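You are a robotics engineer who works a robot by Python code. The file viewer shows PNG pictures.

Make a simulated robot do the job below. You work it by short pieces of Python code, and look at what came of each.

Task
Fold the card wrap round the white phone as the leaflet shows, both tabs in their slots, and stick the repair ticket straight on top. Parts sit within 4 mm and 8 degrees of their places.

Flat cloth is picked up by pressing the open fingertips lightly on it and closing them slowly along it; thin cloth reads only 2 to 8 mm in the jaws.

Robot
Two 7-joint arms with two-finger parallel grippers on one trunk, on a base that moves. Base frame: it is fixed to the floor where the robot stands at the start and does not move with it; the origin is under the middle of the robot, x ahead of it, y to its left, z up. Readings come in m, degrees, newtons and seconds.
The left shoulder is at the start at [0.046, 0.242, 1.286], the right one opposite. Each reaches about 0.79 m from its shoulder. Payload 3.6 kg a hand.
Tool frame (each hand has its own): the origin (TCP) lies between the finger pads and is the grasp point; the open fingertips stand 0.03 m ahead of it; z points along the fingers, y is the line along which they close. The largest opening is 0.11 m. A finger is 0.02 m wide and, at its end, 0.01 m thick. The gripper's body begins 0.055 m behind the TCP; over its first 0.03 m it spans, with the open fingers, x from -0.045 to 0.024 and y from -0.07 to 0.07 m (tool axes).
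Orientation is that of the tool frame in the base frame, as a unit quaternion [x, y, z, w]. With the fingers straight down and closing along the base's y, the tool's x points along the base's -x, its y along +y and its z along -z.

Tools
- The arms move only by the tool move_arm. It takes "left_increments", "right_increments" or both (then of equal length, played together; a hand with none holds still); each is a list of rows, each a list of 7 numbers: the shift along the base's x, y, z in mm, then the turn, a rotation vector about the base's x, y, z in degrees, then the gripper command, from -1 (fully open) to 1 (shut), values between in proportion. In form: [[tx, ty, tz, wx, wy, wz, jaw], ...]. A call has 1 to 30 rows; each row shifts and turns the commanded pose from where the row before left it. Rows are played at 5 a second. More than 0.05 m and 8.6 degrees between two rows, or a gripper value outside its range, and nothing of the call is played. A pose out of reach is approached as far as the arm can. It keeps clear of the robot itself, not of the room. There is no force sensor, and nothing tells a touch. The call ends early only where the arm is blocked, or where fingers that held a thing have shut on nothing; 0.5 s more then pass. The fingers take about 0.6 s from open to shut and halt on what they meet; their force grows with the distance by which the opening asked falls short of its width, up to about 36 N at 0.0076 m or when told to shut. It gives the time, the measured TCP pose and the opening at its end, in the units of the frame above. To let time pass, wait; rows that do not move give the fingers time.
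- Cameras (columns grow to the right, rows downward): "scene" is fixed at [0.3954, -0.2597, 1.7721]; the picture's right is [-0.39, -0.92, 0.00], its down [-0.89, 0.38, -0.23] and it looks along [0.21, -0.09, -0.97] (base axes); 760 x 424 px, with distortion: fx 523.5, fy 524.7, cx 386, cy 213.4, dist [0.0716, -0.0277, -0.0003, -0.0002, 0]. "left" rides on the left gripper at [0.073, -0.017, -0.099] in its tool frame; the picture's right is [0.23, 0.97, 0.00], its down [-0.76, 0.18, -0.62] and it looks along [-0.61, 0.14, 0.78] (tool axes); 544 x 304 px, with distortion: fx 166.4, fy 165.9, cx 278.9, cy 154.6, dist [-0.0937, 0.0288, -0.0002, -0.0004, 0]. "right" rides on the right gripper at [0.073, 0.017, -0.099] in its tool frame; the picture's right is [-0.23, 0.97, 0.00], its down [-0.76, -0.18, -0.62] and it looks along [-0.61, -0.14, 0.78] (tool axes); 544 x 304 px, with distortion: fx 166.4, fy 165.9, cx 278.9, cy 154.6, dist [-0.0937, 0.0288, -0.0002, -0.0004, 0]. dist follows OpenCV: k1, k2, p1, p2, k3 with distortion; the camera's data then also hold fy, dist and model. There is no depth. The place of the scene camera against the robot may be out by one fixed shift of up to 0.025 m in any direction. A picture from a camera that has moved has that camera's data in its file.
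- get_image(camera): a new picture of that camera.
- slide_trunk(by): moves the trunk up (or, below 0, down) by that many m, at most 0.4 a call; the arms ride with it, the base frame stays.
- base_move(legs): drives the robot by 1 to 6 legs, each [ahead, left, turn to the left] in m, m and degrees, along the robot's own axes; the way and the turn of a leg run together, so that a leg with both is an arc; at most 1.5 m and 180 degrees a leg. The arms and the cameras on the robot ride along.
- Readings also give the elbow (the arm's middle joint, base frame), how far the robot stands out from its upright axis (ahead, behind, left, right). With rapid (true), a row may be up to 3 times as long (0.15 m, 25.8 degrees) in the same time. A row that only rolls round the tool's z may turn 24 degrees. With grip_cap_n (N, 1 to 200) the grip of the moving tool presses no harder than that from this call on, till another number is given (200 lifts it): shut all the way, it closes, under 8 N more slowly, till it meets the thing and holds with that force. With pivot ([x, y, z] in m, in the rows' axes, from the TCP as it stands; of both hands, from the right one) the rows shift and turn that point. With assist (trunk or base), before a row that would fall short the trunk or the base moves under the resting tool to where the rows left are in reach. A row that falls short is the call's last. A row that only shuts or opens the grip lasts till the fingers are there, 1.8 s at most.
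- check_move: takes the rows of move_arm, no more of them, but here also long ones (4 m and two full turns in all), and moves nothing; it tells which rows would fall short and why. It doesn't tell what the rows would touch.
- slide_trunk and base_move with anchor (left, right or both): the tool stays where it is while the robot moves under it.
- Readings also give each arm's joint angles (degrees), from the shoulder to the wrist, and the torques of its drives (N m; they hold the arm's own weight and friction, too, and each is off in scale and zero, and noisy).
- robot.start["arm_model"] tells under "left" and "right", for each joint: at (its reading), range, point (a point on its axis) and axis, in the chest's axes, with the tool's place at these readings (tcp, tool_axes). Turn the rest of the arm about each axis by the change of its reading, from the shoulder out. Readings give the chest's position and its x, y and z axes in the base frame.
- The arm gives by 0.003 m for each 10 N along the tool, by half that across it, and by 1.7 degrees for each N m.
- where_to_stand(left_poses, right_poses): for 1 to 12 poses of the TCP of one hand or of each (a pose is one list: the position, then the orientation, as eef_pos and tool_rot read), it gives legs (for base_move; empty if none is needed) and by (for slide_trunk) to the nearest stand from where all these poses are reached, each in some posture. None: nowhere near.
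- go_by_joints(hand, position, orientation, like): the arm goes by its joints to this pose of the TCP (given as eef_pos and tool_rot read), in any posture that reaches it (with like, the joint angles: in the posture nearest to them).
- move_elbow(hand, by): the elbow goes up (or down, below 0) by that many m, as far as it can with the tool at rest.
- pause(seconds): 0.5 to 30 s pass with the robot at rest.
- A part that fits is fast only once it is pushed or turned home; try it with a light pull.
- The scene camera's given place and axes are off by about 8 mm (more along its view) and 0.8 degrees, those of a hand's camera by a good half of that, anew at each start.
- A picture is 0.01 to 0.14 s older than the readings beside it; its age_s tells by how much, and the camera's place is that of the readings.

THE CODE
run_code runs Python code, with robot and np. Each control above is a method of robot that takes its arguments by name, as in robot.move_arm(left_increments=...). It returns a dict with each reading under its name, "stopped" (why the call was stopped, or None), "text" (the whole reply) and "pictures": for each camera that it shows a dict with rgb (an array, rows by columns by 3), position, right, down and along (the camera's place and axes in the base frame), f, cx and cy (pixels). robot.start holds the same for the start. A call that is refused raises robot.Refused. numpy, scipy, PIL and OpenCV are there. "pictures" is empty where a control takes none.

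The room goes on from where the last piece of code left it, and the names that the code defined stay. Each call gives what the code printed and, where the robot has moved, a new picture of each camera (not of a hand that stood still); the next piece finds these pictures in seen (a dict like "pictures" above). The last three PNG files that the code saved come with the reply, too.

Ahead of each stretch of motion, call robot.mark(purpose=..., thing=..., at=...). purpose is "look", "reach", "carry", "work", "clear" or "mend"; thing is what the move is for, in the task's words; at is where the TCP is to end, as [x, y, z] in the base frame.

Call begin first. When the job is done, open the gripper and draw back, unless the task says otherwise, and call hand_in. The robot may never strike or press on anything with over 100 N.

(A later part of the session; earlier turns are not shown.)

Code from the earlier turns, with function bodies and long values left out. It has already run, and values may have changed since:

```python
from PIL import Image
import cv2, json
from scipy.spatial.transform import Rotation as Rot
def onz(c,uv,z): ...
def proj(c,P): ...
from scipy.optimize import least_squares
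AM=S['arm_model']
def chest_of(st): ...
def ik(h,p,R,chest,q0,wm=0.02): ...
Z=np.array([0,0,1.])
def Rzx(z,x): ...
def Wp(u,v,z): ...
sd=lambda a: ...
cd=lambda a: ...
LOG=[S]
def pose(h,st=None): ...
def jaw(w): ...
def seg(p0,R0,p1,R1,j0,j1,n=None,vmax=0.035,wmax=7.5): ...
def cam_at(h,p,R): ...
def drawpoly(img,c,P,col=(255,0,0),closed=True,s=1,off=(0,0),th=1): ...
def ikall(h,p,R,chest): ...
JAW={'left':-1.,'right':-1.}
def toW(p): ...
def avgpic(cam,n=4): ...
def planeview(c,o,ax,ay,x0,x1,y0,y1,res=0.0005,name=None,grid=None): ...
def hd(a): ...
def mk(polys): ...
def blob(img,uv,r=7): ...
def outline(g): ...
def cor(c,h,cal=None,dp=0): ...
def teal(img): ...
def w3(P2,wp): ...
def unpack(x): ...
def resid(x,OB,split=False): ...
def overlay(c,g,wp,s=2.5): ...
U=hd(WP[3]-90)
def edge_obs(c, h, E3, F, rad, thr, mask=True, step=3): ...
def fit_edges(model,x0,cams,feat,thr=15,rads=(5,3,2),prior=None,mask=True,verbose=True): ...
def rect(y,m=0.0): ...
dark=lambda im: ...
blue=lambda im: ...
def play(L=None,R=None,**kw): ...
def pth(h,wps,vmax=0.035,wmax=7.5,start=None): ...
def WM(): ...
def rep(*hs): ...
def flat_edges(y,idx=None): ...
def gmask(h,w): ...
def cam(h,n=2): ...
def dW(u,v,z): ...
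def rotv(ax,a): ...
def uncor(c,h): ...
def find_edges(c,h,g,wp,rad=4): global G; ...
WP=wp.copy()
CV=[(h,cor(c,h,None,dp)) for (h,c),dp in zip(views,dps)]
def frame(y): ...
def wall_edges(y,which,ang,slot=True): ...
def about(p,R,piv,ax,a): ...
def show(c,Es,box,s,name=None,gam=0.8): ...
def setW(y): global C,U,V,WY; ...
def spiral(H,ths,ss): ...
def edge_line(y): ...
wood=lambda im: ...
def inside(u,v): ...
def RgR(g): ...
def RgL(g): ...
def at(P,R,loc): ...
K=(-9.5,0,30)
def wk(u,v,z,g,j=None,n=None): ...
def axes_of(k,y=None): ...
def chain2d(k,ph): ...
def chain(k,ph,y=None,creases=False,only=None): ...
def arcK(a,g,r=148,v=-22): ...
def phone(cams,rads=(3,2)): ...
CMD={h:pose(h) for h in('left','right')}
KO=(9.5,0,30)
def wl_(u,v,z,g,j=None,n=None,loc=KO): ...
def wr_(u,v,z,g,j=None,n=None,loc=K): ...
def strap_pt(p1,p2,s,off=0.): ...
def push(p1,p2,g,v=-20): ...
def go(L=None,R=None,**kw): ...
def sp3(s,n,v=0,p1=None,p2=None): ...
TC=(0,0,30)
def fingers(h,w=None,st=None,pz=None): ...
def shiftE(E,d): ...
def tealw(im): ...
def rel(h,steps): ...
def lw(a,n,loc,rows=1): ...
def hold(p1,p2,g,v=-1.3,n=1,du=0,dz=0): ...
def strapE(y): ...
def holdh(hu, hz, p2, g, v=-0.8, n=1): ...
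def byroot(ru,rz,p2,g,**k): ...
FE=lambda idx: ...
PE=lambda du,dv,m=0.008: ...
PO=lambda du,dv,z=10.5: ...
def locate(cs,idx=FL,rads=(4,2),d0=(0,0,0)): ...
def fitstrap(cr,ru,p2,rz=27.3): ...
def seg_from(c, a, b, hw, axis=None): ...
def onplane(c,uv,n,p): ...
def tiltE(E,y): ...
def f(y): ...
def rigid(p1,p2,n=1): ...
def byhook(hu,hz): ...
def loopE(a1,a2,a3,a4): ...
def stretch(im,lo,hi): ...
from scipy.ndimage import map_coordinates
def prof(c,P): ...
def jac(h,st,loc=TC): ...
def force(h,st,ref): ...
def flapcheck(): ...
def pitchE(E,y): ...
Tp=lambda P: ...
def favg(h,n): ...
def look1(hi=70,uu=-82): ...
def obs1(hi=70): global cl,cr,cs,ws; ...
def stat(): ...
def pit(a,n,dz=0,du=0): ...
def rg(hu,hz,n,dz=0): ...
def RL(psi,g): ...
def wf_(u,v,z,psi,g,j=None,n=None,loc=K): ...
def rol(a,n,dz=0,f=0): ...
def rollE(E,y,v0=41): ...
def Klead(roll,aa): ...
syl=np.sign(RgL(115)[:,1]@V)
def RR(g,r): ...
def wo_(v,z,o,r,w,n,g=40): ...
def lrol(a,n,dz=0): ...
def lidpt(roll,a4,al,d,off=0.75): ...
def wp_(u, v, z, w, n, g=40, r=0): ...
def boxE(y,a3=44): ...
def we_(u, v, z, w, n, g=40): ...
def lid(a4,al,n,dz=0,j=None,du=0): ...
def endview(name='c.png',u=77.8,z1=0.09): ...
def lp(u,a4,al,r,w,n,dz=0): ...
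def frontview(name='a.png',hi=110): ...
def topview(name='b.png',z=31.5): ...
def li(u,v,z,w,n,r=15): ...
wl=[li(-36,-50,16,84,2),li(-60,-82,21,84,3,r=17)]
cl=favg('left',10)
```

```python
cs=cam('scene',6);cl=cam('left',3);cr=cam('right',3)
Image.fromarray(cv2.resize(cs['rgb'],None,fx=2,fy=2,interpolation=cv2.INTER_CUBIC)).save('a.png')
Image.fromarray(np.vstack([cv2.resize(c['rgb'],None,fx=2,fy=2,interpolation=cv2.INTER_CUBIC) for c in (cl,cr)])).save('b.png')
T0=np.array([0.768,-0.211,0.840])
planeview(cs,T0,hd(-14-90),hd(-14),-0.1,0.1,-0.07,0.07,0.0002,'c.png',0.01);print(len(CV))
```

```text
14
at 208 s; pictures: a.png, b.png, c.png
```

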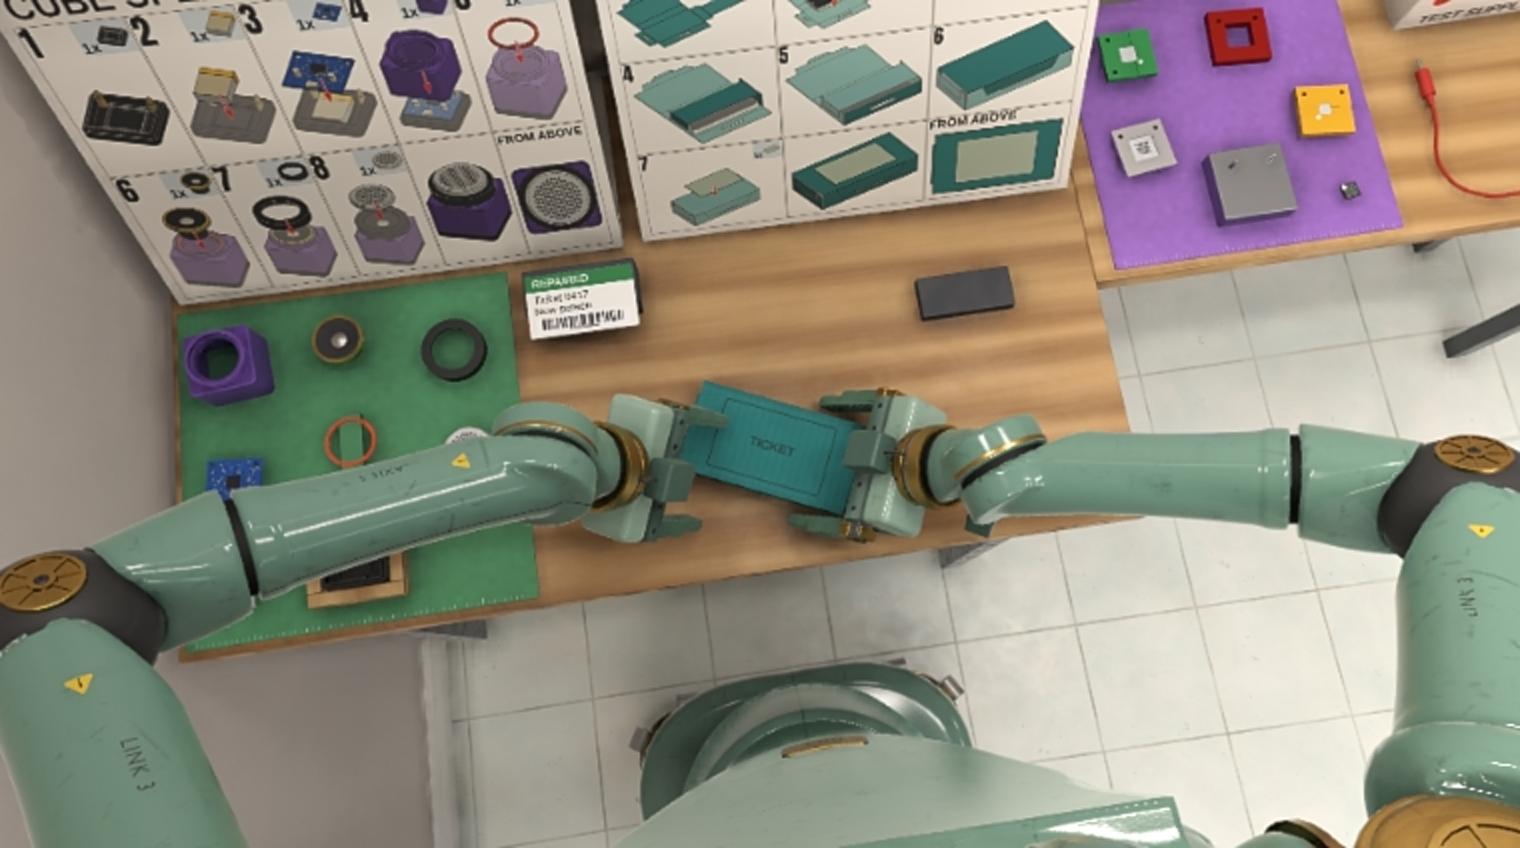

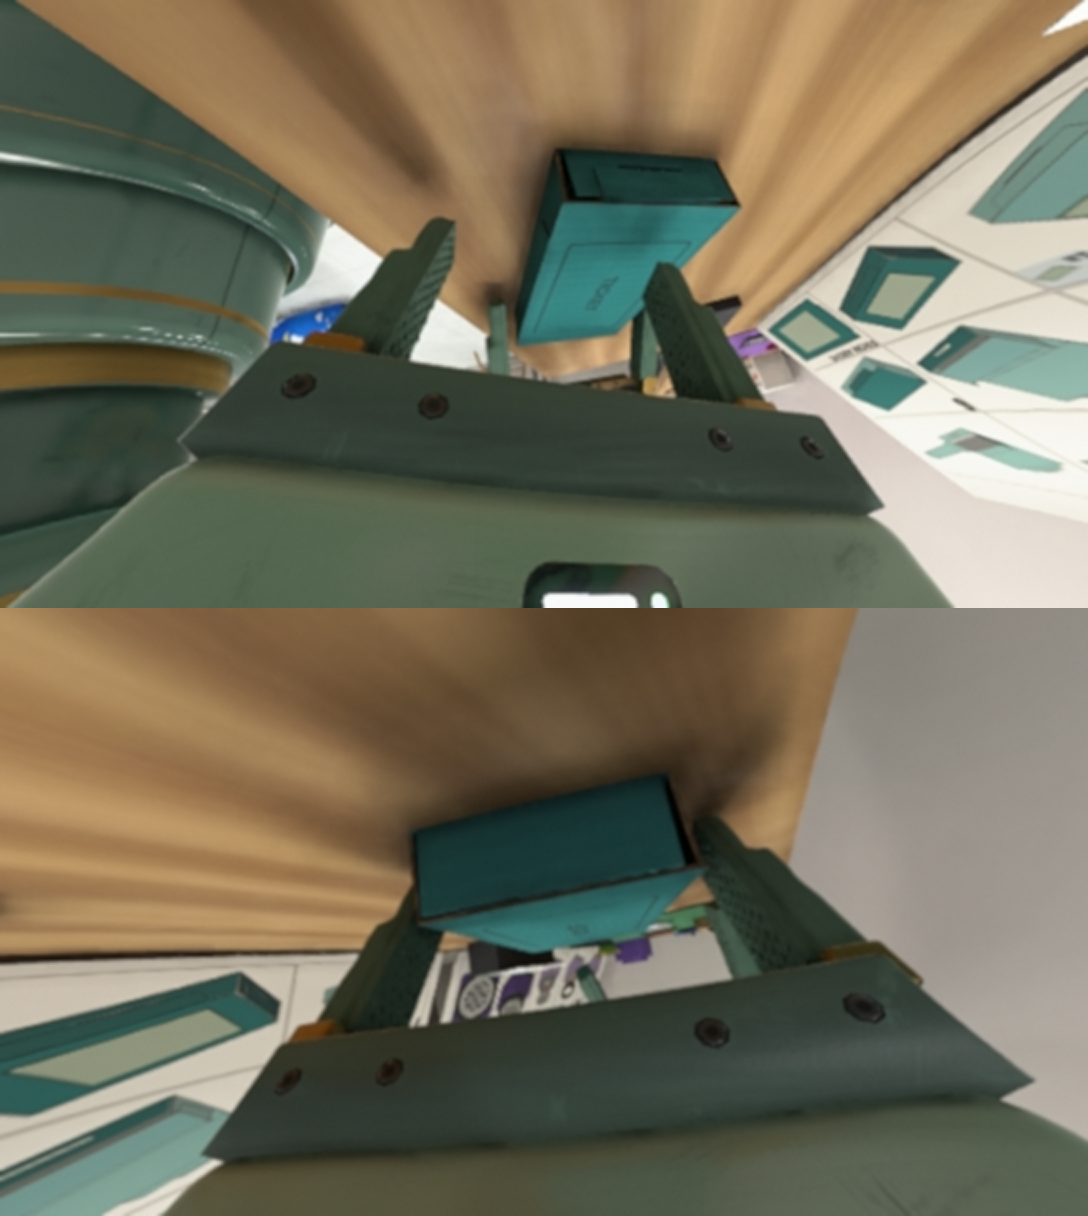

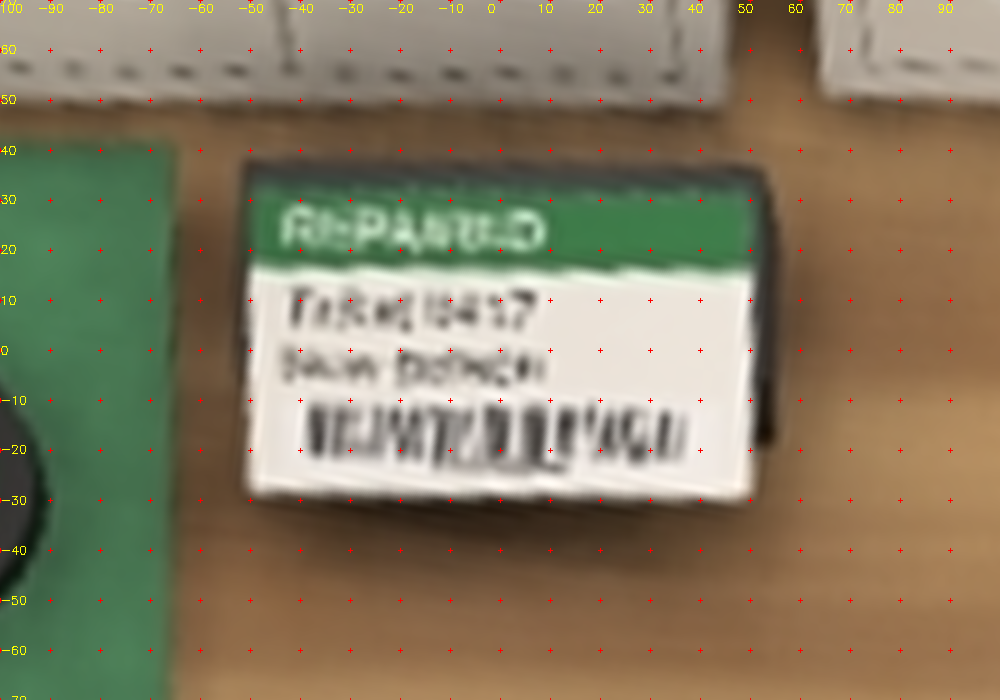

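```python
print(type(CV[0]), CV[0][0] if isinstance(CV[0],tuple) else CV[0].keys())
ims=[]
for i,cv in enumerate(CV):
    c=cv[1] if isinstance(cv,tuple) else cv
    uv=proj(c,T0)[0]
    print(i,np.round(c['position'],3),uv.round(),c['rgb'].shape, np.linalg.norm(c['position']-T0).round(3))
    if 0<uv[0]<c['rgb'].shape[1] and 0<uv[1]<c['rgb'].shape[0]:
        d=(T0-c['position']);d/=np.linalg.norm(d);ax=np.cross(d,Z);ax/=np.linalg.norm(ax);ay=np.cross(ax,d)
        im=planeview(c,T0,ax,ay,-0.09,0.09,-0.07,0.05,0.0004)
        cv2.putText(im,str(i),(5,20),0,0.7,(255,0,0),2);ims.append(im.astype(np.uint8))
while len(ims)%3: ims.append(ims[0]*0)
Image.fromarray(np.vstack([np.hstack(ims[i:i+3]) for i in range(0,len(ims),3)])).save('a.png')
print(len(LOG),[k for k in LOG[5].keys()], list(LOG[5]['pictures'].keys()))
```

```text
<class 'tuple'> scene
0 [ 0.392 -0.242  1.766] [290. 151.] (424, 760, 3) 1.0
1 [ 0.275 -0.058  1.137] [197. 208.] (304, 544, 3) 0.595
2 [ 0.441 -0.343  1.137] [332. 181.] (304, 544, 3) 0.461
3 [ 0.44  -0.343  1.058] [340. 206.] (304, 544, 3) 0.415
4 [ 0.619 -0.146  1.011] [282. 170.] (304, 544, 3) 0.236
5 [ 0.099 -0.563  1.124] [411. 226.] (304, 544, 3) 0.808
6 [ 0.148 -0.789  1.122] [632. 173.] (304, 544, 3) 0.894
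7 [ 0.148 -0.789  1.044] [807. 215.] (304, 544, 3) 0.872
8 [ 0.558 -0.597  1.023] [510. 165.] (304, 544, 3) 0.475
9 [ 0.628 -0.629  0.985] [298. 258.] (304, 544, 3) 0.464
10 [ 0.709 -0.117  0.967] [390. 116.] (304, 544, 3) 0.169
11 [ 0.541 -0.332  0.931] [246. 253.] (304, 544, 3) 0.273
12 [ 0.507 -0.374  0.921] [256. 271.] (304, 544, 3) 0.318
13 [ 0.698 -0.128  0.927] [440. 124.] (304, 544, 3) 0.139
105 ['stopped', 'text', 't', 'left_eef_pos', 'left_tool_rot', 'left_grip_width', 'left_joint angles', 'left_joint torques', 'left_elbow', 'right_eef_pos', 'right_tool_rot', 'right_grip_width', 'right_joint angles', 'right_joint torques', 'right_elbow', "right joints allow a turn about the tool's z of", 'trunk travel left (down, up)', 'robot x, y, heading', 'stands out', 'chest position', 'chest axes', 'pictures'] []
at 208 s; pictures: a.png
```

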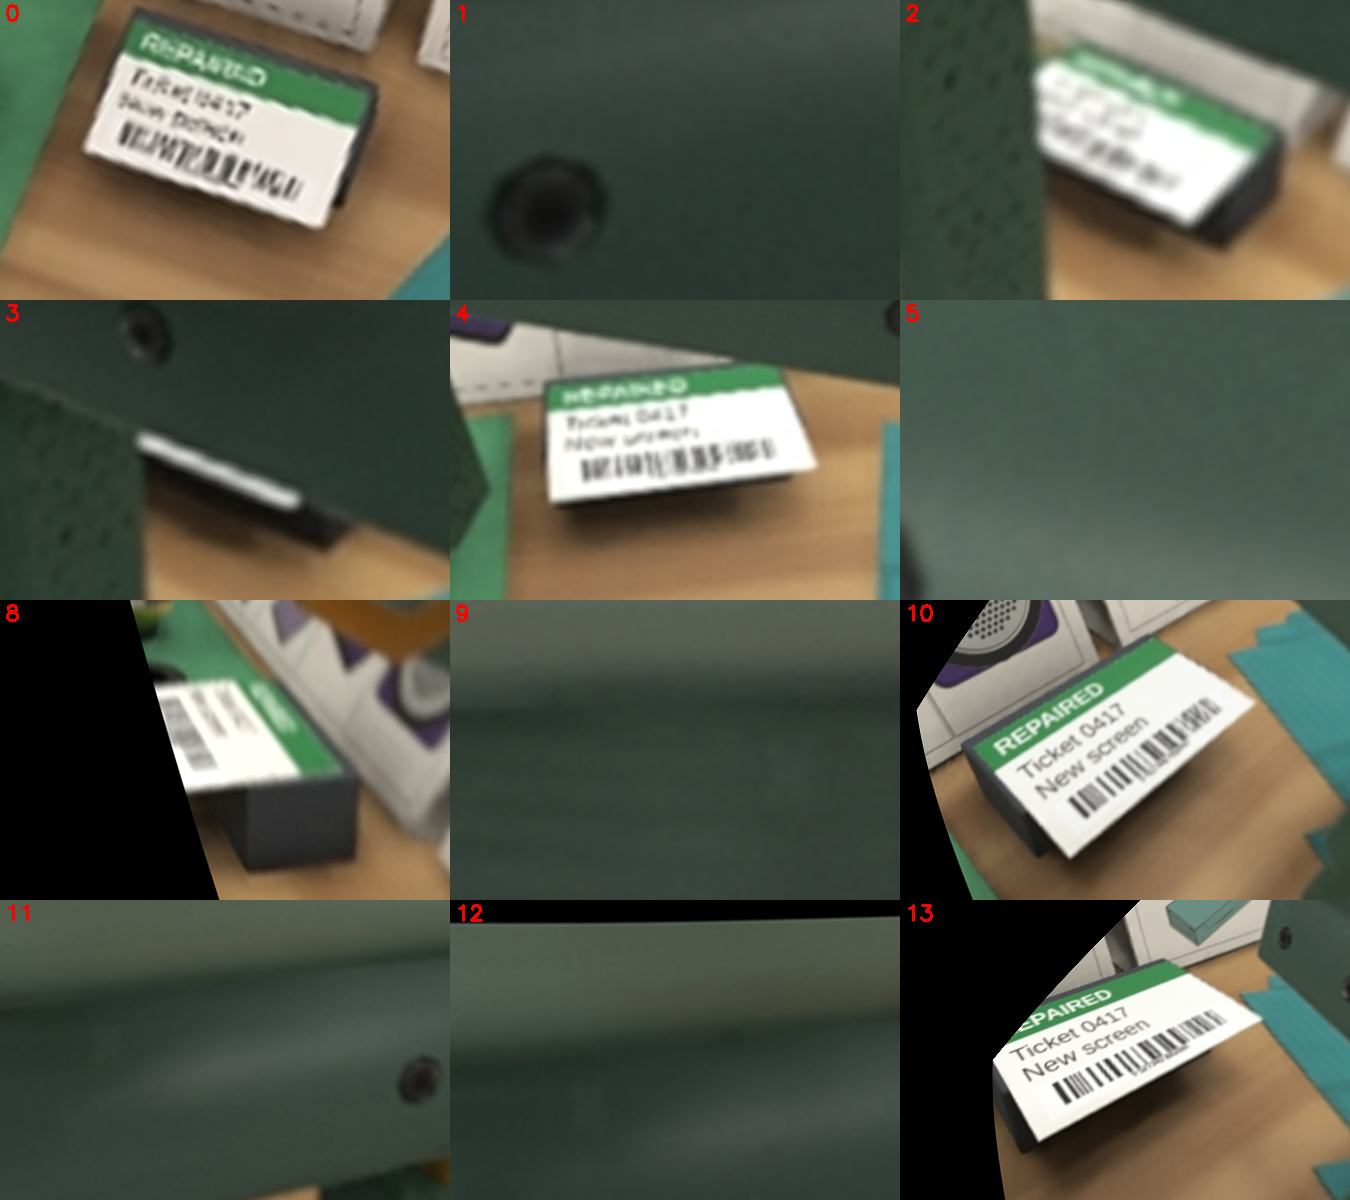

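```python
def white(rgb):
    r=rgb.astype(np.float32);return r.min(2)
def tk(y):  # white part: front edge, sides
    c=np.array(y[:3]);v=hd(y[3]);u=hd(y[3]-90);a=y[4];b=0.030;g=y[5]
    return [(c-u*a*.95-v*b,c+u*a*.95-v*b,-v),(c-u*a*.95+v*g,c+u*a*.95+v*g,v)]+[(c+s*u*a-v*b*.95,c+s*u*a+v*g*.9,s*u) for s in(-1,1)]
cams=[('scene',cs)]+[(CV[i][0],CV[i][1]) for i in (4,10,13)]
print([ (k,type(v)) for k,v in CV[4][1].items()])
print(len(CV[4]), cs['position'],CV[0][1]['position'])
```

```text
[('position', <class 'numpy.ndarray'>), ('right', <class 'numpy.ndarray'>), ('down', <class 'numpy.ndarray'>), ('along', <class 'numpy.ndarray'>), ('f', <class 'numpy.float64'>), ('cx', <class 'float'>), ('cy', <class 'float'>), ('fy', <class 'numpy.float64'>), ('dist', <class 'numpy.ndarray'>), ('model', <class 'str'>), ('age_s', <class 'float'>), ('rgb', <class 'numpy.ndarray'>)]
2 [ 0.3916 -0.2422  1.7656] [ 0.3916 -0.2422  1.7656]
at 208 s; pictures: none, as the robot has not moved
```

```python
cams=[('scene',cs)]+[CV[i] for i in (4,10,13)]
yt=fit_edges(tk,np.array([0.769,-0.211,0.840,-14.5,0.05,0.015]),cams,white,thr=15,rads=(4,2.5,1.5),mask=False)
print(yt.round(4))
TCn=yt[:3].copy();TA=hd(yt[3]);TU=hd(yt[3]-90)
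def holder(y):
    # y: front, back, left, right (m rel. ticket centre)
    E=[]
    for z in (0.8,0.84):
        P=[np.r_[(TCn+TA*a+TU*b)[:2],z] for a,b in[(y[0],y[2]),(y[0],y[3]),(y[1],y[3]),(y[1],y[2])]]
        E+=list(zip(P,P[1:]+P[:1]))
    return E
ims=[]
for i in (0,2,4,8,10,13):
    c=CV[i][1];uv=proj(c,TCn-Z*0.01)[0];r=int(c['f']*0.085/np.linalg.norm(c['position']-TCn)*(1.5 if i in(8,13) else 1))
    x0=int(np.clip(uv[0]-r,0,c['rgb'].shape[1]-2*r));y0=int(np.clip(uv[1]-r*.75,0,c['rgb'].shape[0]-1.5*r));s=int(np.ceil(500/(2*r)))
    im=show(c,[rect(np.r_[yt[:5],0.03]),holder([-0.008,0.035,-0.052,0.052])],(x0,y0,x0+2*r,y0+int(1.5*r)),s,None,0.55)
    ims.append(cv2.resize(im,(500,375),interpolation=cv2.INTER_AREA))
Image.fromarray(np.vstack([np.hstack(ims[:3]),np.hstack(ims[3:])])).save('a.png')
topview('b.png')
q0=np.array(LOG[-1]['left_joint angles']);ch=chest_of(LOG[-1]);print(AM['left']['range'],LOG[-1]['left_elbow'])
from scipy.spatial.transform import Slerp
def Rt(head,tilt,s):
    a=hd(head);return Rzx(a*sd(tilt)-Z*cd(tilt),s*a)
for s in(1,-1):
  for tilt in(0,10,20):
    q=q0.copy();p0,R0=pose('left');R1=Rt(yt[3],tilt,s);p1=TCn-TA*0.02-Z*0.003-R1[:,2]*0.03
    R2=Rt(-39.4,tilt,s);p2=Wp(0,-23,32)-R2[:,2]*.03
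    for nm,(pa,Ra,pb,Rb) in dict(pre=(p0,R0,p1+Z*.04,R1),g=(p1+Z*.04,R1,p1,R1),pl=(p1,R1,p2,R2)).items():
        sl=Slerp([0,1],Rot.from_matrix([Ra,Rb]));em=0
        for t in np.linspace(0,1,9)[1:]:
            q,e,el=ik('left',pa+(pb-pa)*t,sl(t).as_matrix(),ch,q);em=max(em,e)
        print(s,tilt,nm,q.round(),round(em,3),el.round(2))
```

```text
[(44, 0.34), (33, 0.6), (96, 0.38), (167, 0.18)]
[  0.7695  -0.2115   0.8392 -14.8306   0.0502   0.0156]
[[-66.0, 170.0], [-23.0, 147.0], [-147.0, 147.0], [2.0, 144.0], [-164.0, 164.0], [-164.0, 164.0], [-172.0, 172.0]] [0.5616, 0.1055, 1.1663]
1 0 pre [  79.   21. -102.   65.  107.  -81. -110.] 0.0 [0.6  0.01 1.2 ]
1 0 g [  66.   18.  -82.   58.   94.  -89. -113.] 0.0 [0.57 0.01 1.14]
1 0 pl [  58.   12.  -88.   88.   85. -100.  -96.] 0.0 [ 0.55 -0.02  1.1 ]
1 10 pre [  83.   25. -109.   78.   94.  -70. -101.] 0.0 [0.6  0.04 1.22]
1 10 g [  67.   24.  -89.   72.   83.  -78. -105.] 0.0 [0.57 0.04 1.15]
1 10 pl [ 59.  16. -94.  97.  73. -92. -91.] 0.0 [ 0.55 -0.    1.11]
1 20 pre [  84.   28. -114.   88.   76.  -64.  -88.] 0.0 [0.6  0.05 1.22]
1 20 g [ 68.  28. -97.  82.  69. -70. -94.] 0.0 [0.57 0.06 1.16]
1 20 pl [ 59.  19. -99. 104.  58. -86. -85.] 0.0 [0.55 0.02 1.11]
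-1 0 pre [ 66.  21. -76.  65.  95. -99.  73.] 0.0 [0.58 0.02 1.15]
-1 0 g [ 62.  18. -74.  58.  89. -93.  67.] 0.0 [0.56 0.   1.13]
-1 0 pl [  54.   12.  -83.   88.   84. -105.   83.] 0.0 [ 0.53 -0.02  1.09]
-1 10 pre [ 56.  24. -65.  78.  78. -99.  77.] 0.0 [0.55 0.04 1.11]
-1 10 g [ 54.  22. -68.  72.  74. -91.  72.] 0.0 [0.55 0.03 1.1 ]
-1 10 pl [  46.   15.  -79.   97.   69. -103.   84.] 0.0 [0.51 0.   1.06]
-1 20 pre [ 48.  26. -60.  88.  63. -96.  79.] 0.0 [0.53 0.06 1.09]
-1 20 g [ 47.  25. -62.  82.  58. -87.  75.] 0.0 [0.52 0.05 1.08]
-1 20 pl [ 37.  18. -74. 104.  52. -99.  80.] 0.0 [0.48 0.03 1.03]
at 208 s; pictures: a.png, b.png
```

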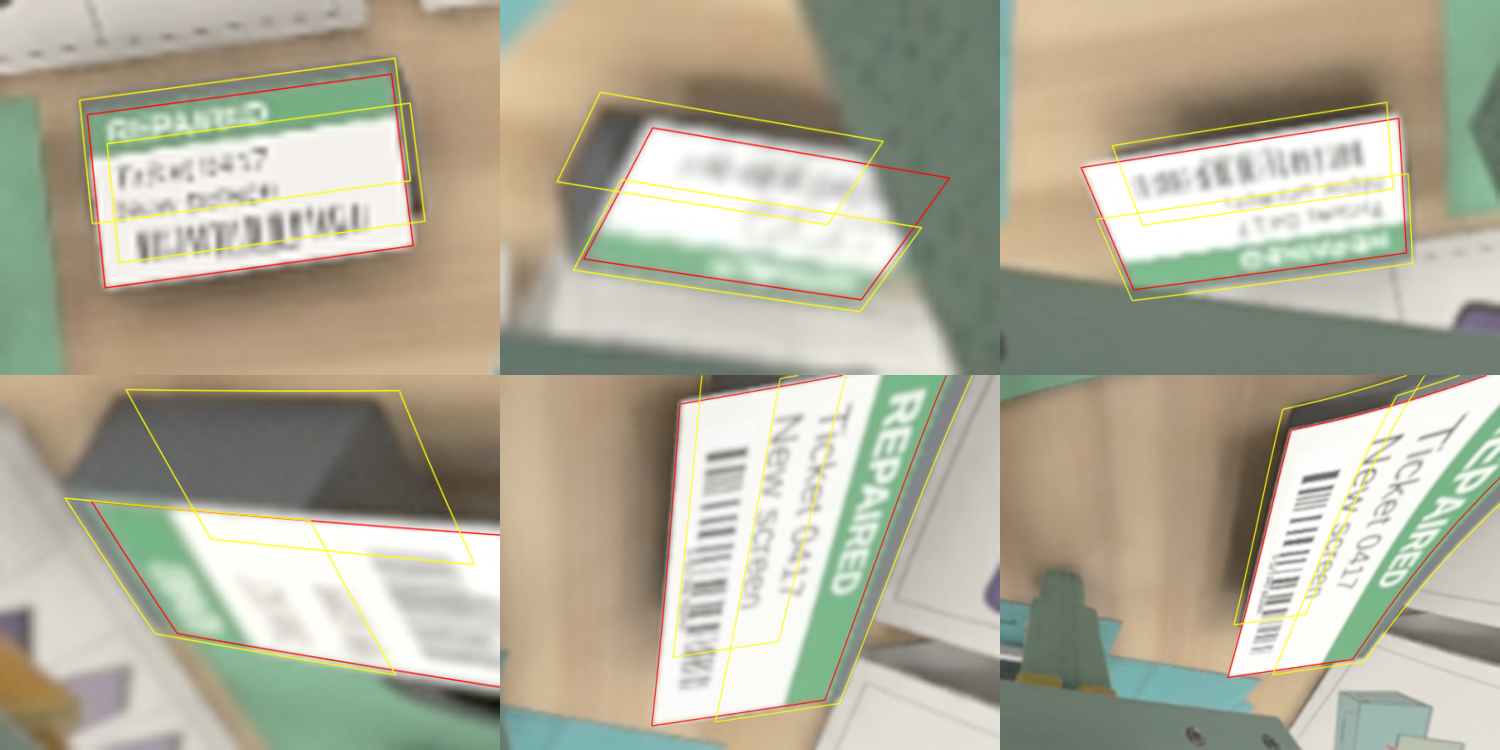

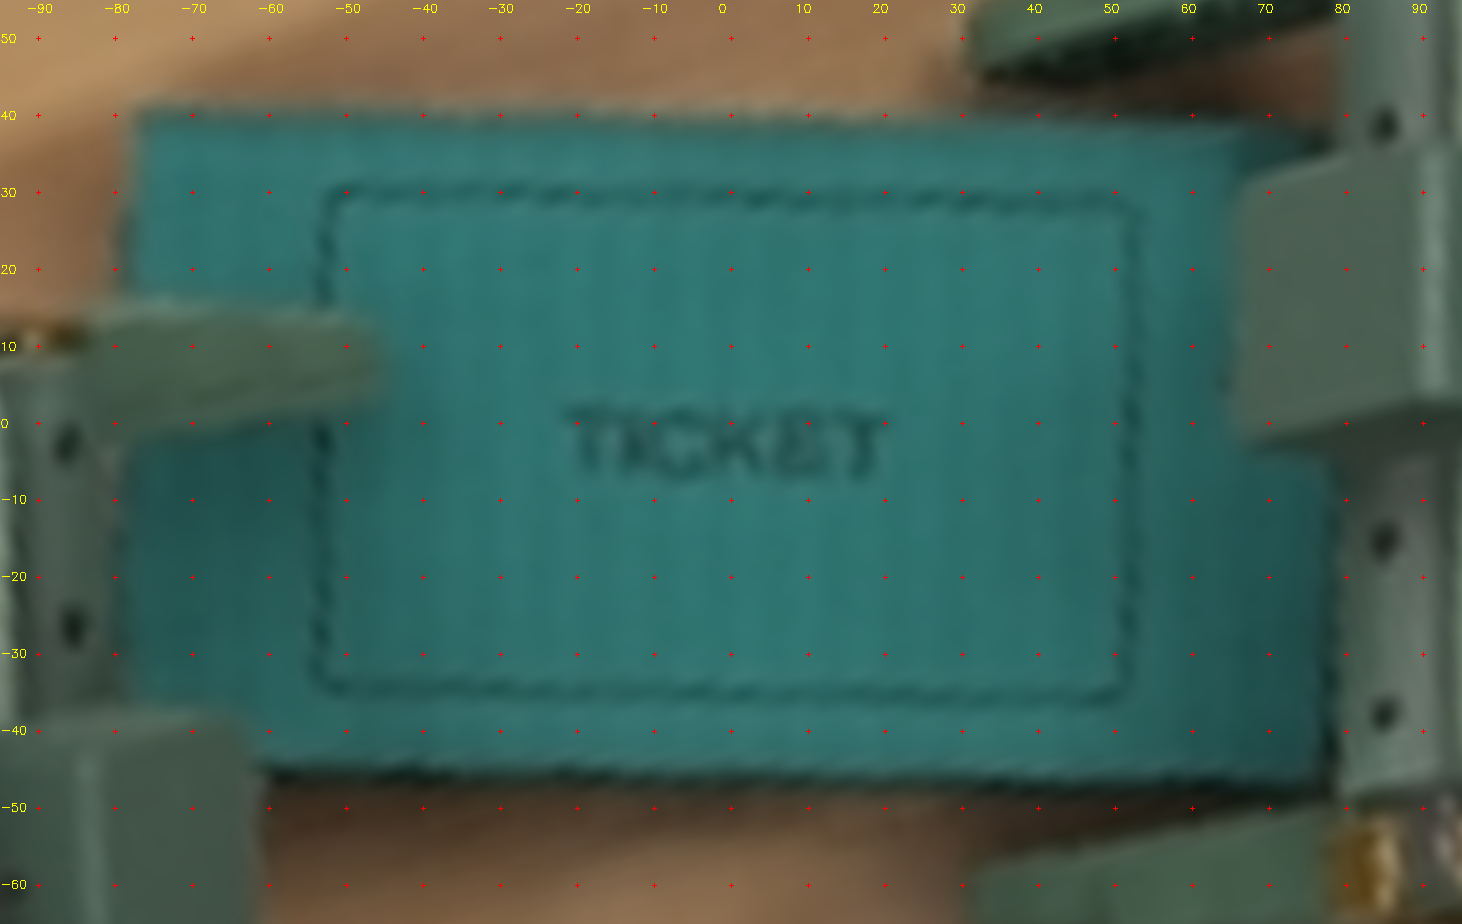

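```python
def bez(h,ctrl,R1,j1,n,r0=0.0,r1=1.0,j0=0.0,jj=1.0,start=None,ease=0.5):
    p0,R0=start or CMD[h];ja=JAW[h];j1=ja if j1 is None else j1;R1=R0 if R1 is None else R1
    P=[p0]+[np.array(c) for c in ctrl];sl=Slerp([0,1],Rot.from_matrix([R0,R1]))
    def B(t):
        Q=P
        while len(Q)>1: Q=[a+(b-a)*t for a,b in zip(Q[:-1],Q[1:])]
        return Q[0]
    ts=np.linspace(0,1,200);S=np.r_[0,np.cumsum(np.linalg.norm(np.diff([B(t) for t in ts],axis=0),axis=1))];S/=S[-1]
    w=[]
    for i in range(1,n+1):
        x=i/n;s=(1-ease)*x+ease*(3*x*x-2*x**3)
        w.append((B(np.interp(s,S,ts)),sl(np.clip((x-r0)/(r1-r0),0,1)).as_matrix(),ja+(j1-ja)*float(np.clip((x-j0)/(jj-j0),0,1)),1))
    return w
RT=Rt(yt[3],0,1);PG=TCn-TA*0.021+Z*0.027   # tips 3 mm under the ticket's plane
p0=CMD['left'][0];pre=PG+Z*0.016
wl=bez('left',[p0+Z*0.085,pre+Z*0.06-TA*0.03,pre],RT,-1.0,13,r0=0.07,r1=0.93,j0=0.2,jj=0.7)
for p,R,j,_ in wl:
    w=(1-j)*0.055
    print([toW(p+R@[0,s*(w/2+.005),.03]).round() for s in(-1,1)],toW(p+R@[.073,-.017,-.099]).round())
L=pth('left',wl);print(np.round([[np.linalg.norm(r[:3]),np.linalg.norm(r[3:6])] for r in L],1).T)
pr=CMD['right'][0]
Rr=pth('right',bez('right',[pr+dW(30,0,35),pr+dW(115,0,70)],None,-1.0,7,j0=0.2,jj=0.8))
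robot.mark(purpose='reach',thing='repair ticket',at=[float(x) for x in PG])
go(L=L,R=Rr);rep()
```

```text
[array([-53., -88.,  32.]), array([-52.,   2.,  60.])] [-173.  -83.  124.]
[array([-61., -86.,  45.]), array([-51.,   3.,  73.])] [-176.  -70.  143.]
[array([-74., -82.,  59.]), array([-53.,   7.,  86.])] [-182.  -55.  162.]
[array([-92., -75.,  71.]), array([-61.,  15.,  98.])] [-191.  -36.  180.]
[array([-114.,  -65.,   80.]), array([-71.,  25., 105.])] [-202.  -16.  193.]
[array([-138.,  -53.,   85.]), array([-83.,  36., 109.])] [-214.    6.  203.]
[array([-162.,  -39.,   86.]), array([-95.,  48., 108.])] [-225.   29.  208.]
[array([-186.,  -24.,   85.]), array([-108.,   58.,  104.])] [-235.   50.  210.]
[array([-208.,   -9.,   82.]), array([-118.,   68.,   97.])] [-242.   71.  209.]
[array([-226.,    6.,   76.]), array([-129.,   75.,   87.])] [-246.   89.  204.]
[array([-241.,   21.,   69.]), array([-136.,   80.,   74.])] [-246.  105.  198.]
[array([-251.,   33.,   61.]), array([-141.,   82.,   61.])] [-242.  117.  190.]
[array([-254.,   38.,   52.]), array([-144.,   87.,   52.])] [-244.  122.  181.]
[[10.6 14.  16.8 18.9 20.5 21.5 21.8 21.5 20.5 19.  16.8 14.  10.6]
 [ 0.6  6.1  6.1  6.1  6.1  6.1  6.1  6.1  6.1  6.1  6.1  6.1  0.6]]
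left t 210.7 W [-199.4   64.    84.1] tip [-199.4   63.8   54.1] err [-0.5  1.5  1.9] [-0.3 -0.   0.2] w 0.1096 
   q [79.7, 18.1, -107.9, 60.8, 109.7, -75.7, -114.1] tau [17.68, 0.17, 6.18, -1.29, -0.2, -0.38, 0.09]
right t 210.7 W [170.   -2.8 101.9] tip [150.1  -2.8  79.5] err [-2.1  0.   1.5] [-0.2 -0.4 -0.2] w 0.1101 
   q [56.0, 63.5, -99.8, 123.5, 47.1, -28.0, 18.8] tau [5.71, 5.42, 3.86, 3.34, -0.17, 0.73, 0.03]
at 211 s; pictures: scene, right, left
```

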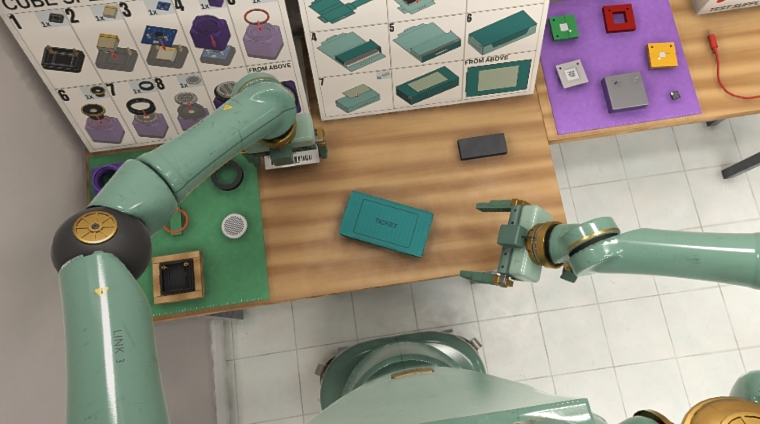

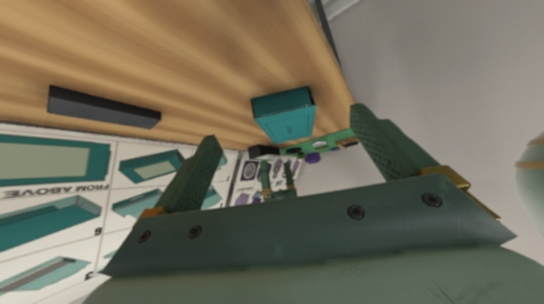

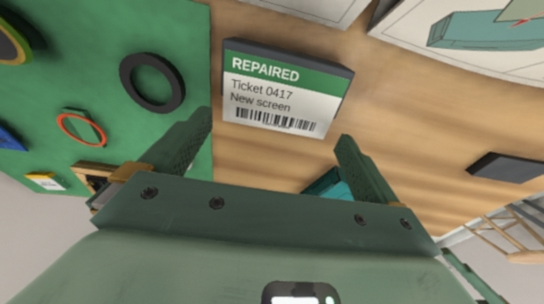

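```python
cs=cam('scene',6);cl=cam('left',5);cr=cam('right',5);CLpre=cl;CSfree=cs;CRfree=cr
y2=fit_edges(lambda y:tk(np.r_[y,0.0502,0.0156]),yt[:4],[('left',cl)],white,thr=15,rads=(4,2.5,1.5));print(y2.round(4),'d',((y2[:3]-TCn)@np.c_[TU,TA,Z]*1000).round(1))
y3=fit_edges(lambda y:tk(np.r_[y,0.0500,0.0154]),yt[:4],[('left',cl)],white,thr=15,rads=(4,2.5,1.5));print(y3.round(4),'d',((y3[:3]-TCn)@np.c_[TU,TA,Z]*1000).round(1))
p,R=pose('left');print('ticket in tool',(R.T@(y2[:3]-p)*1000).round(1),(R.T@(y3[:3]-p)*1000).round(1))
show(cl,[rect(np.r_[y2,0.05,0.03]),fingers('left')],(160,20,400,190),5,'a.png')
topview('b.png')
show(cr,[rect(np.r_[y2,0.05,0.03]),fingers('left')],(225,70,345,205),8,'c.png');
```

```text
[(86, 0.56)]
[  0.7696  -0.2124   0.8379 -14.6013] d [ 0.8  0.3 -1.2]
[(86, 0.55)]
[  0.77    -0.2124   0.8385 -14.5945] d [ 0.8  0.7 -0.7]
ticket in tool [20.   0.8 46.1] [20.3  0.8 45.5]
at 211 s; pictures: a.png, b.png, c.png
```

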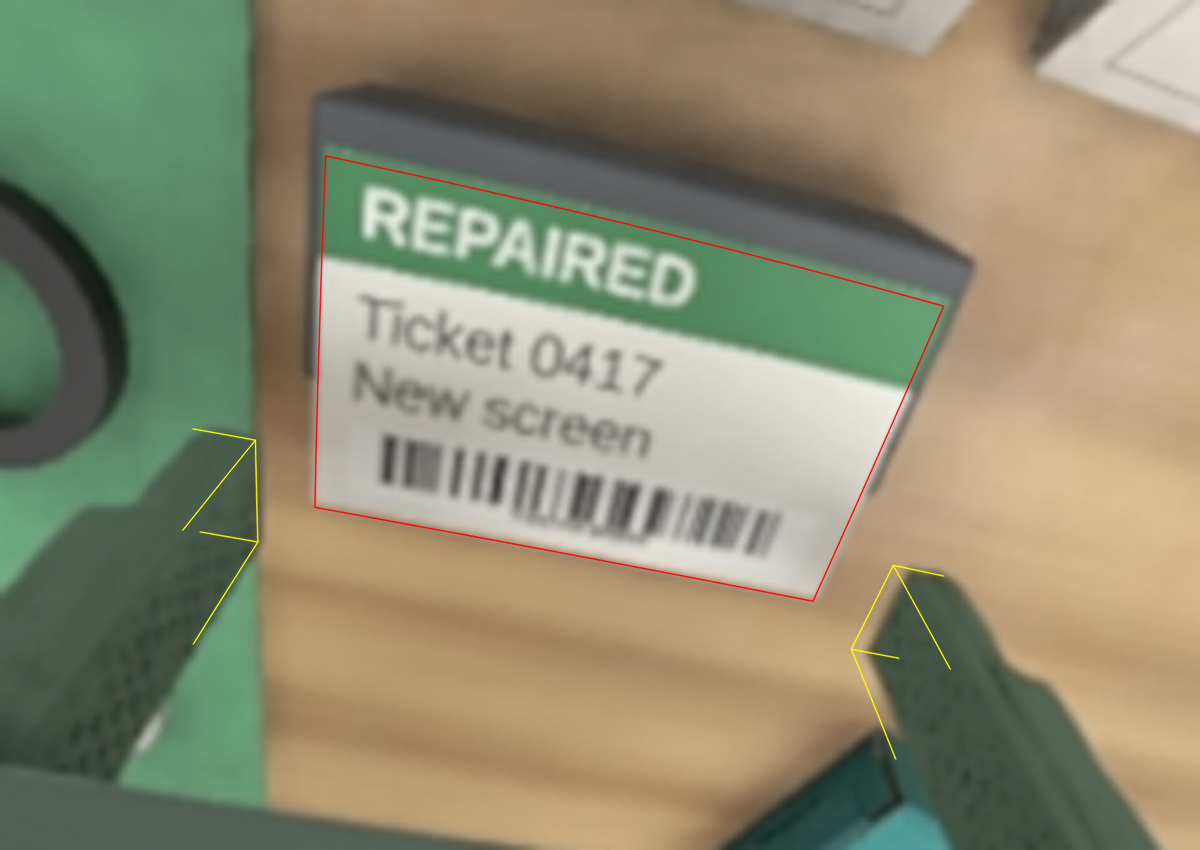

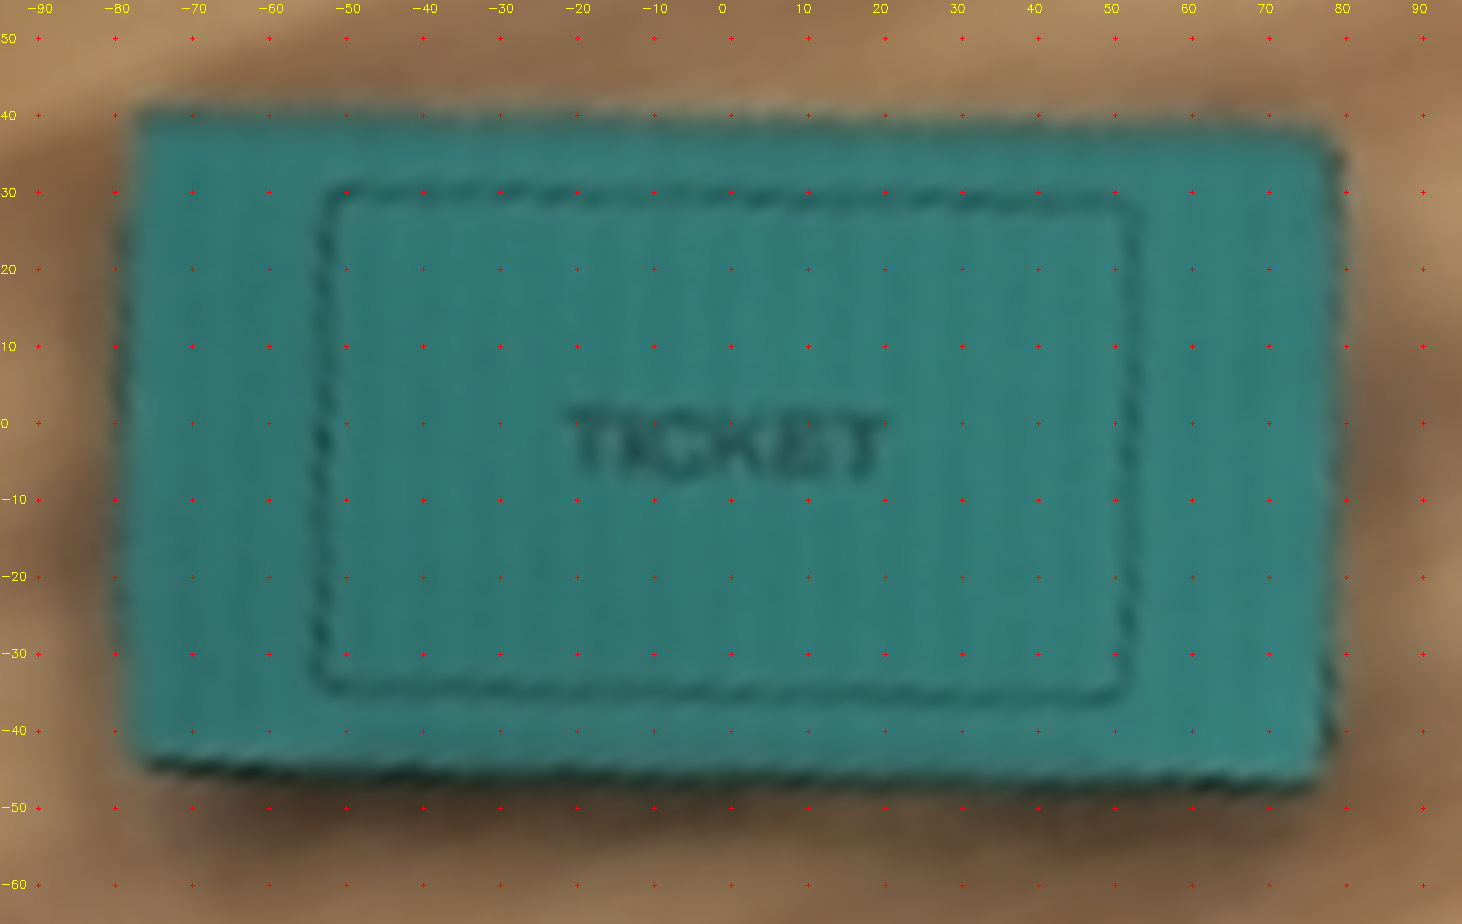

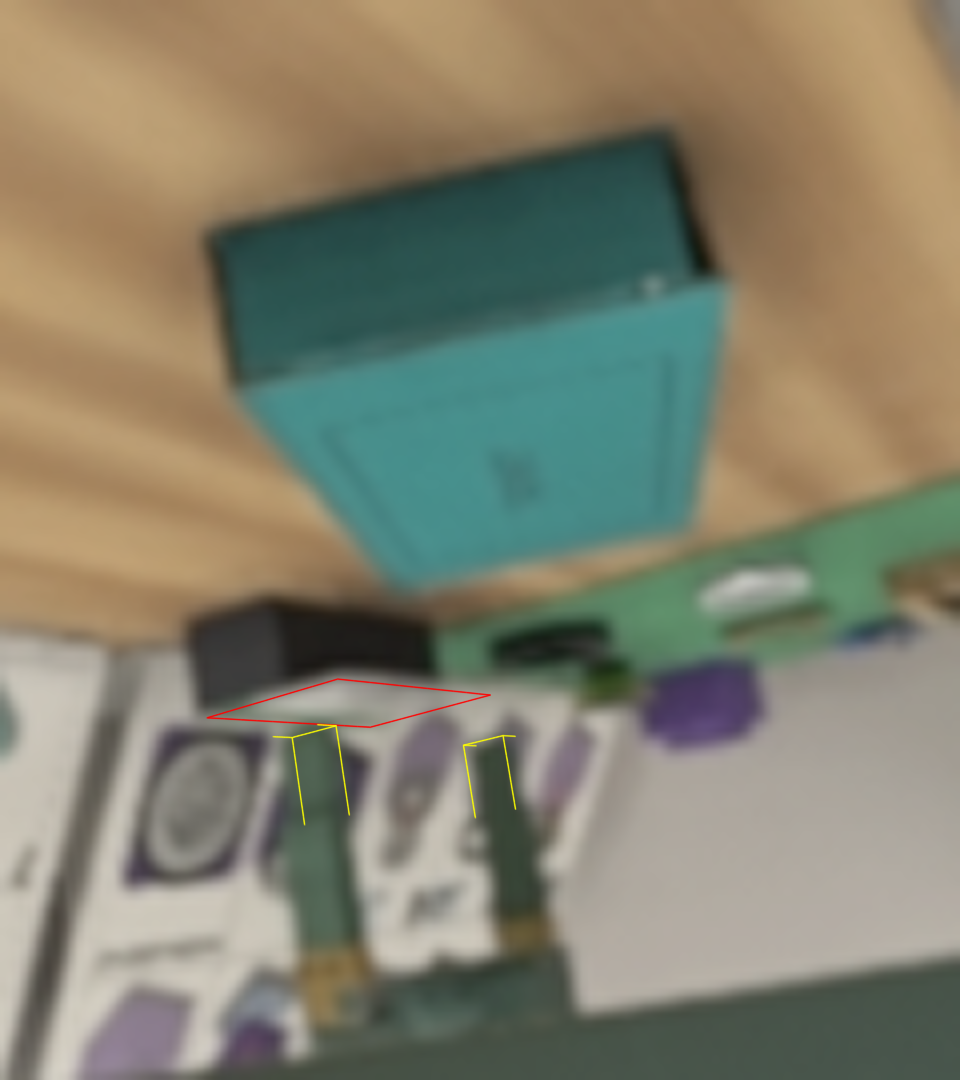

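```python
p,R=pose('left');ims=[]
for rgb in [cl['rgb']]+[CV[i][1]['rgb'] for i in range(len(CV)) if CV[i][0]=='left']:
    c=dict(cl);c['rgb']=(255*(rgb/255.)**0.6).astype(np.uint8)
    ims.append(planeview(c,p+R[:,0]*0.0095,R[:,1],R[:,2],-0.08,0.08,0.012,0.036,0.00012,None,0.005))
Image.fromarray(np.vstack(ims[:6])).save('a.png')
print([(i,CV[i][0]) for i in range(len(CV))],[l['left_grip_width'] for l in LOG[:14]])
# outline fit on the lid (dark line)
def outline_fit(c,y0,fixz=True,mask=None,verbose=True,rng=0.004):
    G=c['rgb'].astype(np.float32)[...,1:].mean(2);obs=[]
    for k,(a,b,n) in enumerate(rect(y0,0.004)):
        for t in np.linspace(0,1,25 if k<2 else 15):
            P=a+(b-a)*t;s=np.linspace(-rng,rng,81);uv=proj(c,P+s[:,None]*n)
            if mask is not None and mask[uv[:,1].astype(int).clip(0,mask.shape[0]-1),uv[:,0].astype(int).clip(0,mask.shape[1]-1)].any(): continue
            pr=map_coordinates(G,[uv[:,1],uv[:,0]],order=3);pr=pr-np.linspace(pr[0],pr[-1],81);i=pr.argmin()
            if 5<i<75 and pr[i]<-3: obs.append((k,uv[i]))
    def f(y,split=False):
        yy=np.array(y0,float);yy[idx]=y;E=rect(yy)
        return np.array([(onz(c,uv,yy[2])[0]-E[k][0])@E[k][2]*1000 for k,uv in obs])
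    idx=[0,1,3,4,5] if fixz is True else ([0,1,2,3] if fixz is False else [0,1,3])
    s=least_squares(f,np.array(y0)[idx],loss='soft_l1',f_scale=0.3,x_scale='jac');yy=np.array(y0,float);yy[idx]=s.x
    if verbose: print(np.bincount([k for k,_ in obs]),np.sqrt(np.mean(s.fun**2)).round(2),toW(yy[:3]).round(2),yy[3].round(2),(yy[4:]*2000).round(1))
    return yy
OL=outline_fit(cs,np.r_[Wp(-0.3,-2.8,31.5),-39.4,0.0525,0.0325])
```

```text
[(0, 'scene'), (1, 'left'), (2, 'left'), (3, 'left'), (4, 'left'), (5, 'right'), (6, 'right'), (7, 'right'), (8, 'right'), (9, 'right'), (10, 'left'), (11, 'right'), (12, 'right'), (13, 'left')] [0.11, 0.11, 0.11, 0.11, 0.11, 0.11, 0.11, 0.11, 0.0, 0.0, 0.0, 0.0, 0.0, 0.0891]
[25 25 15 15] 0.24 [-0.53 -2.87 31.5 ] -39.43 [105.   64.6]
at 211 s; pictures: a.png
```

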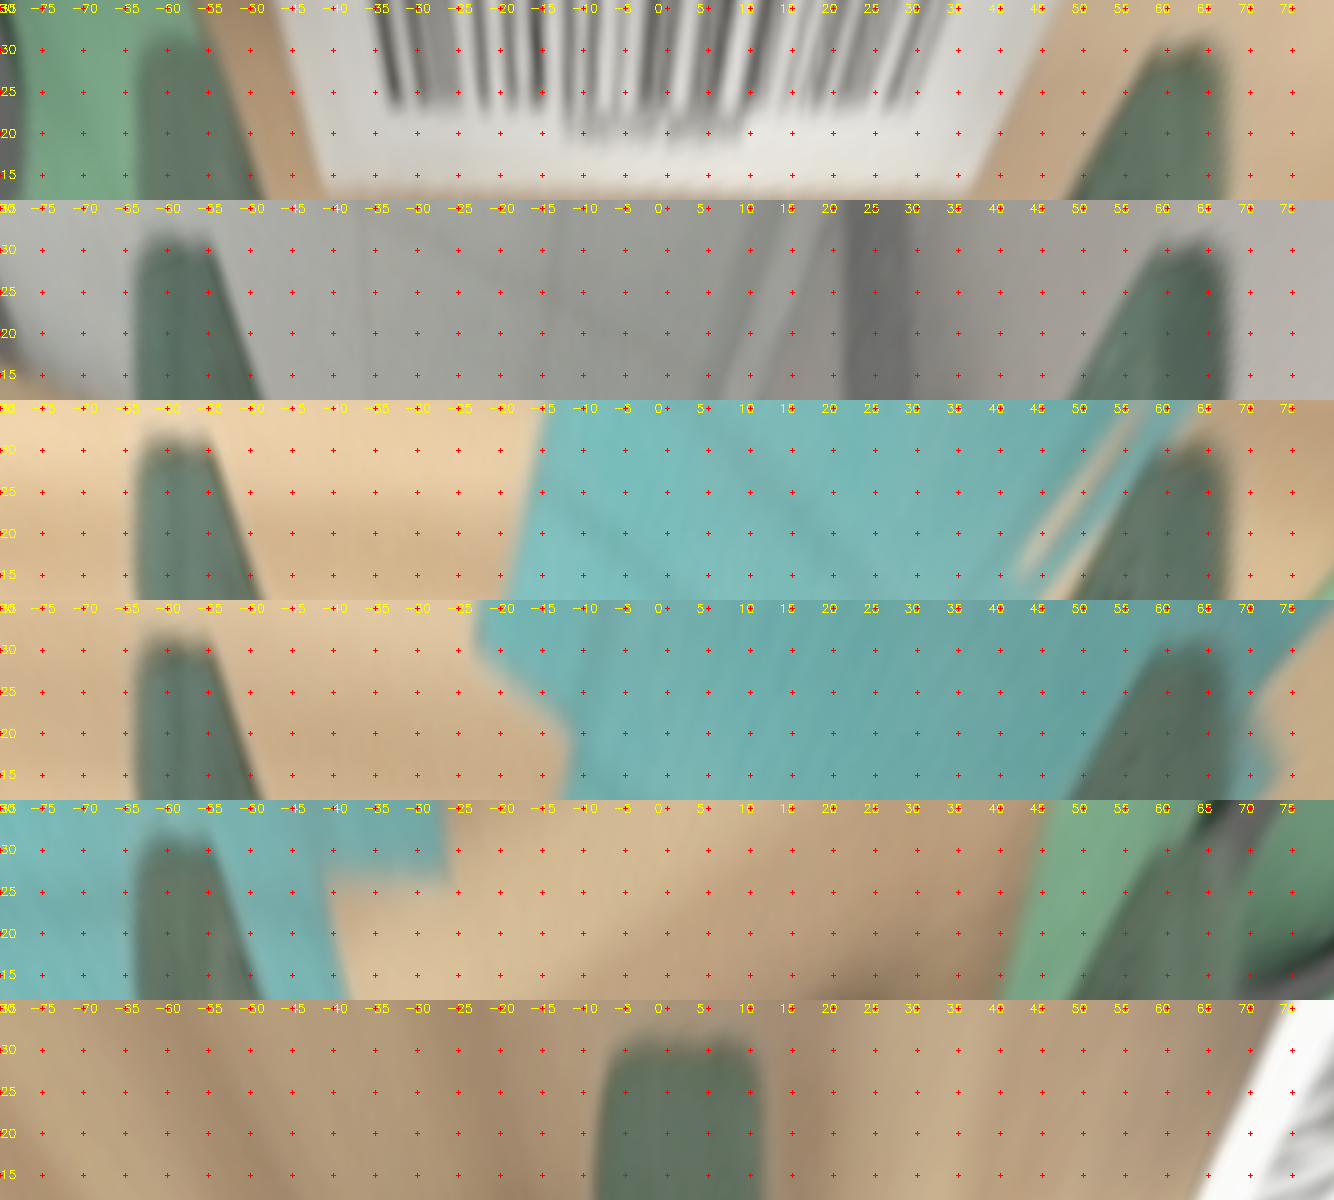

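```python
hf=((onz(cl,[(160+308/5-.4,20+378/5-.4),(160+877/5-.4,20+495/5-.4)],y3[2])-y3[:3])@np.c_[TU,TA]*1000);print(hf.round(1))
p,R=pose('left');back=20.3-(-hf[:,1].min()+10+2.5)
print('back',back)
tgt=CMD['left'][0]+R[:,0]*back/1000-R[:,1]*0.00085-Z*0.0205
Rn=rotv(Z,0.1)@CMD['left'][1]
robot.mark(purpose='reach',thing='repair ticket',at=[float(x) for x in tgt])
L=pth('left',[(tgt+Z*0.010,Rn,None,1),(tgt,None,None,2),(None,None,1.0,1),(None,None,1.0,1)])
go(L=L,grip_cap_n=5);rep('left')
cl=cam('left',4);cr=cam('right',4)
y4=fit_edges(lambda y:tk(np.r_[y,0.0500,0.0154]),y3,[('left',cl)],white,thr=15,rads=(4,2.5,1.5));print(y4.round(4),'d',((y4[:3]-y3[:3])@np.c_[TU,TA,Z]*1000).round(1))
p,R=pose('left');print('ticket in tool',(R.T@(y4[:3]-p)*1000).round(1))
show(cl,[],(160,10,400,180),5,'a.png');
```

```text
[[-51.4  -5.4]
 [ 53.   -4.7]]
back 2.42294359563574
left t 213.2 W [-200.9   65.8   63.2] tip [-201.    65.9   33.2] err [-0.2  1.5  1.5] [0.  0.2 0.1] w 0.1001 
   q [76.9, 16.5, -107.3, 56.5, 108.1, -73.7, -116.7] tau [15.93, 0.46, 5.7, -0.51, 0.17, -0.45, 0.07]
[(73, 0.09)]
[  0.7695  -0.2104   0.8358 -14.6743] d [-1.8 -1.  -2.8]
ticket in tool [16.7 -0.4 27.5]
at 213 s; pictures: scene, left, a.png
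```

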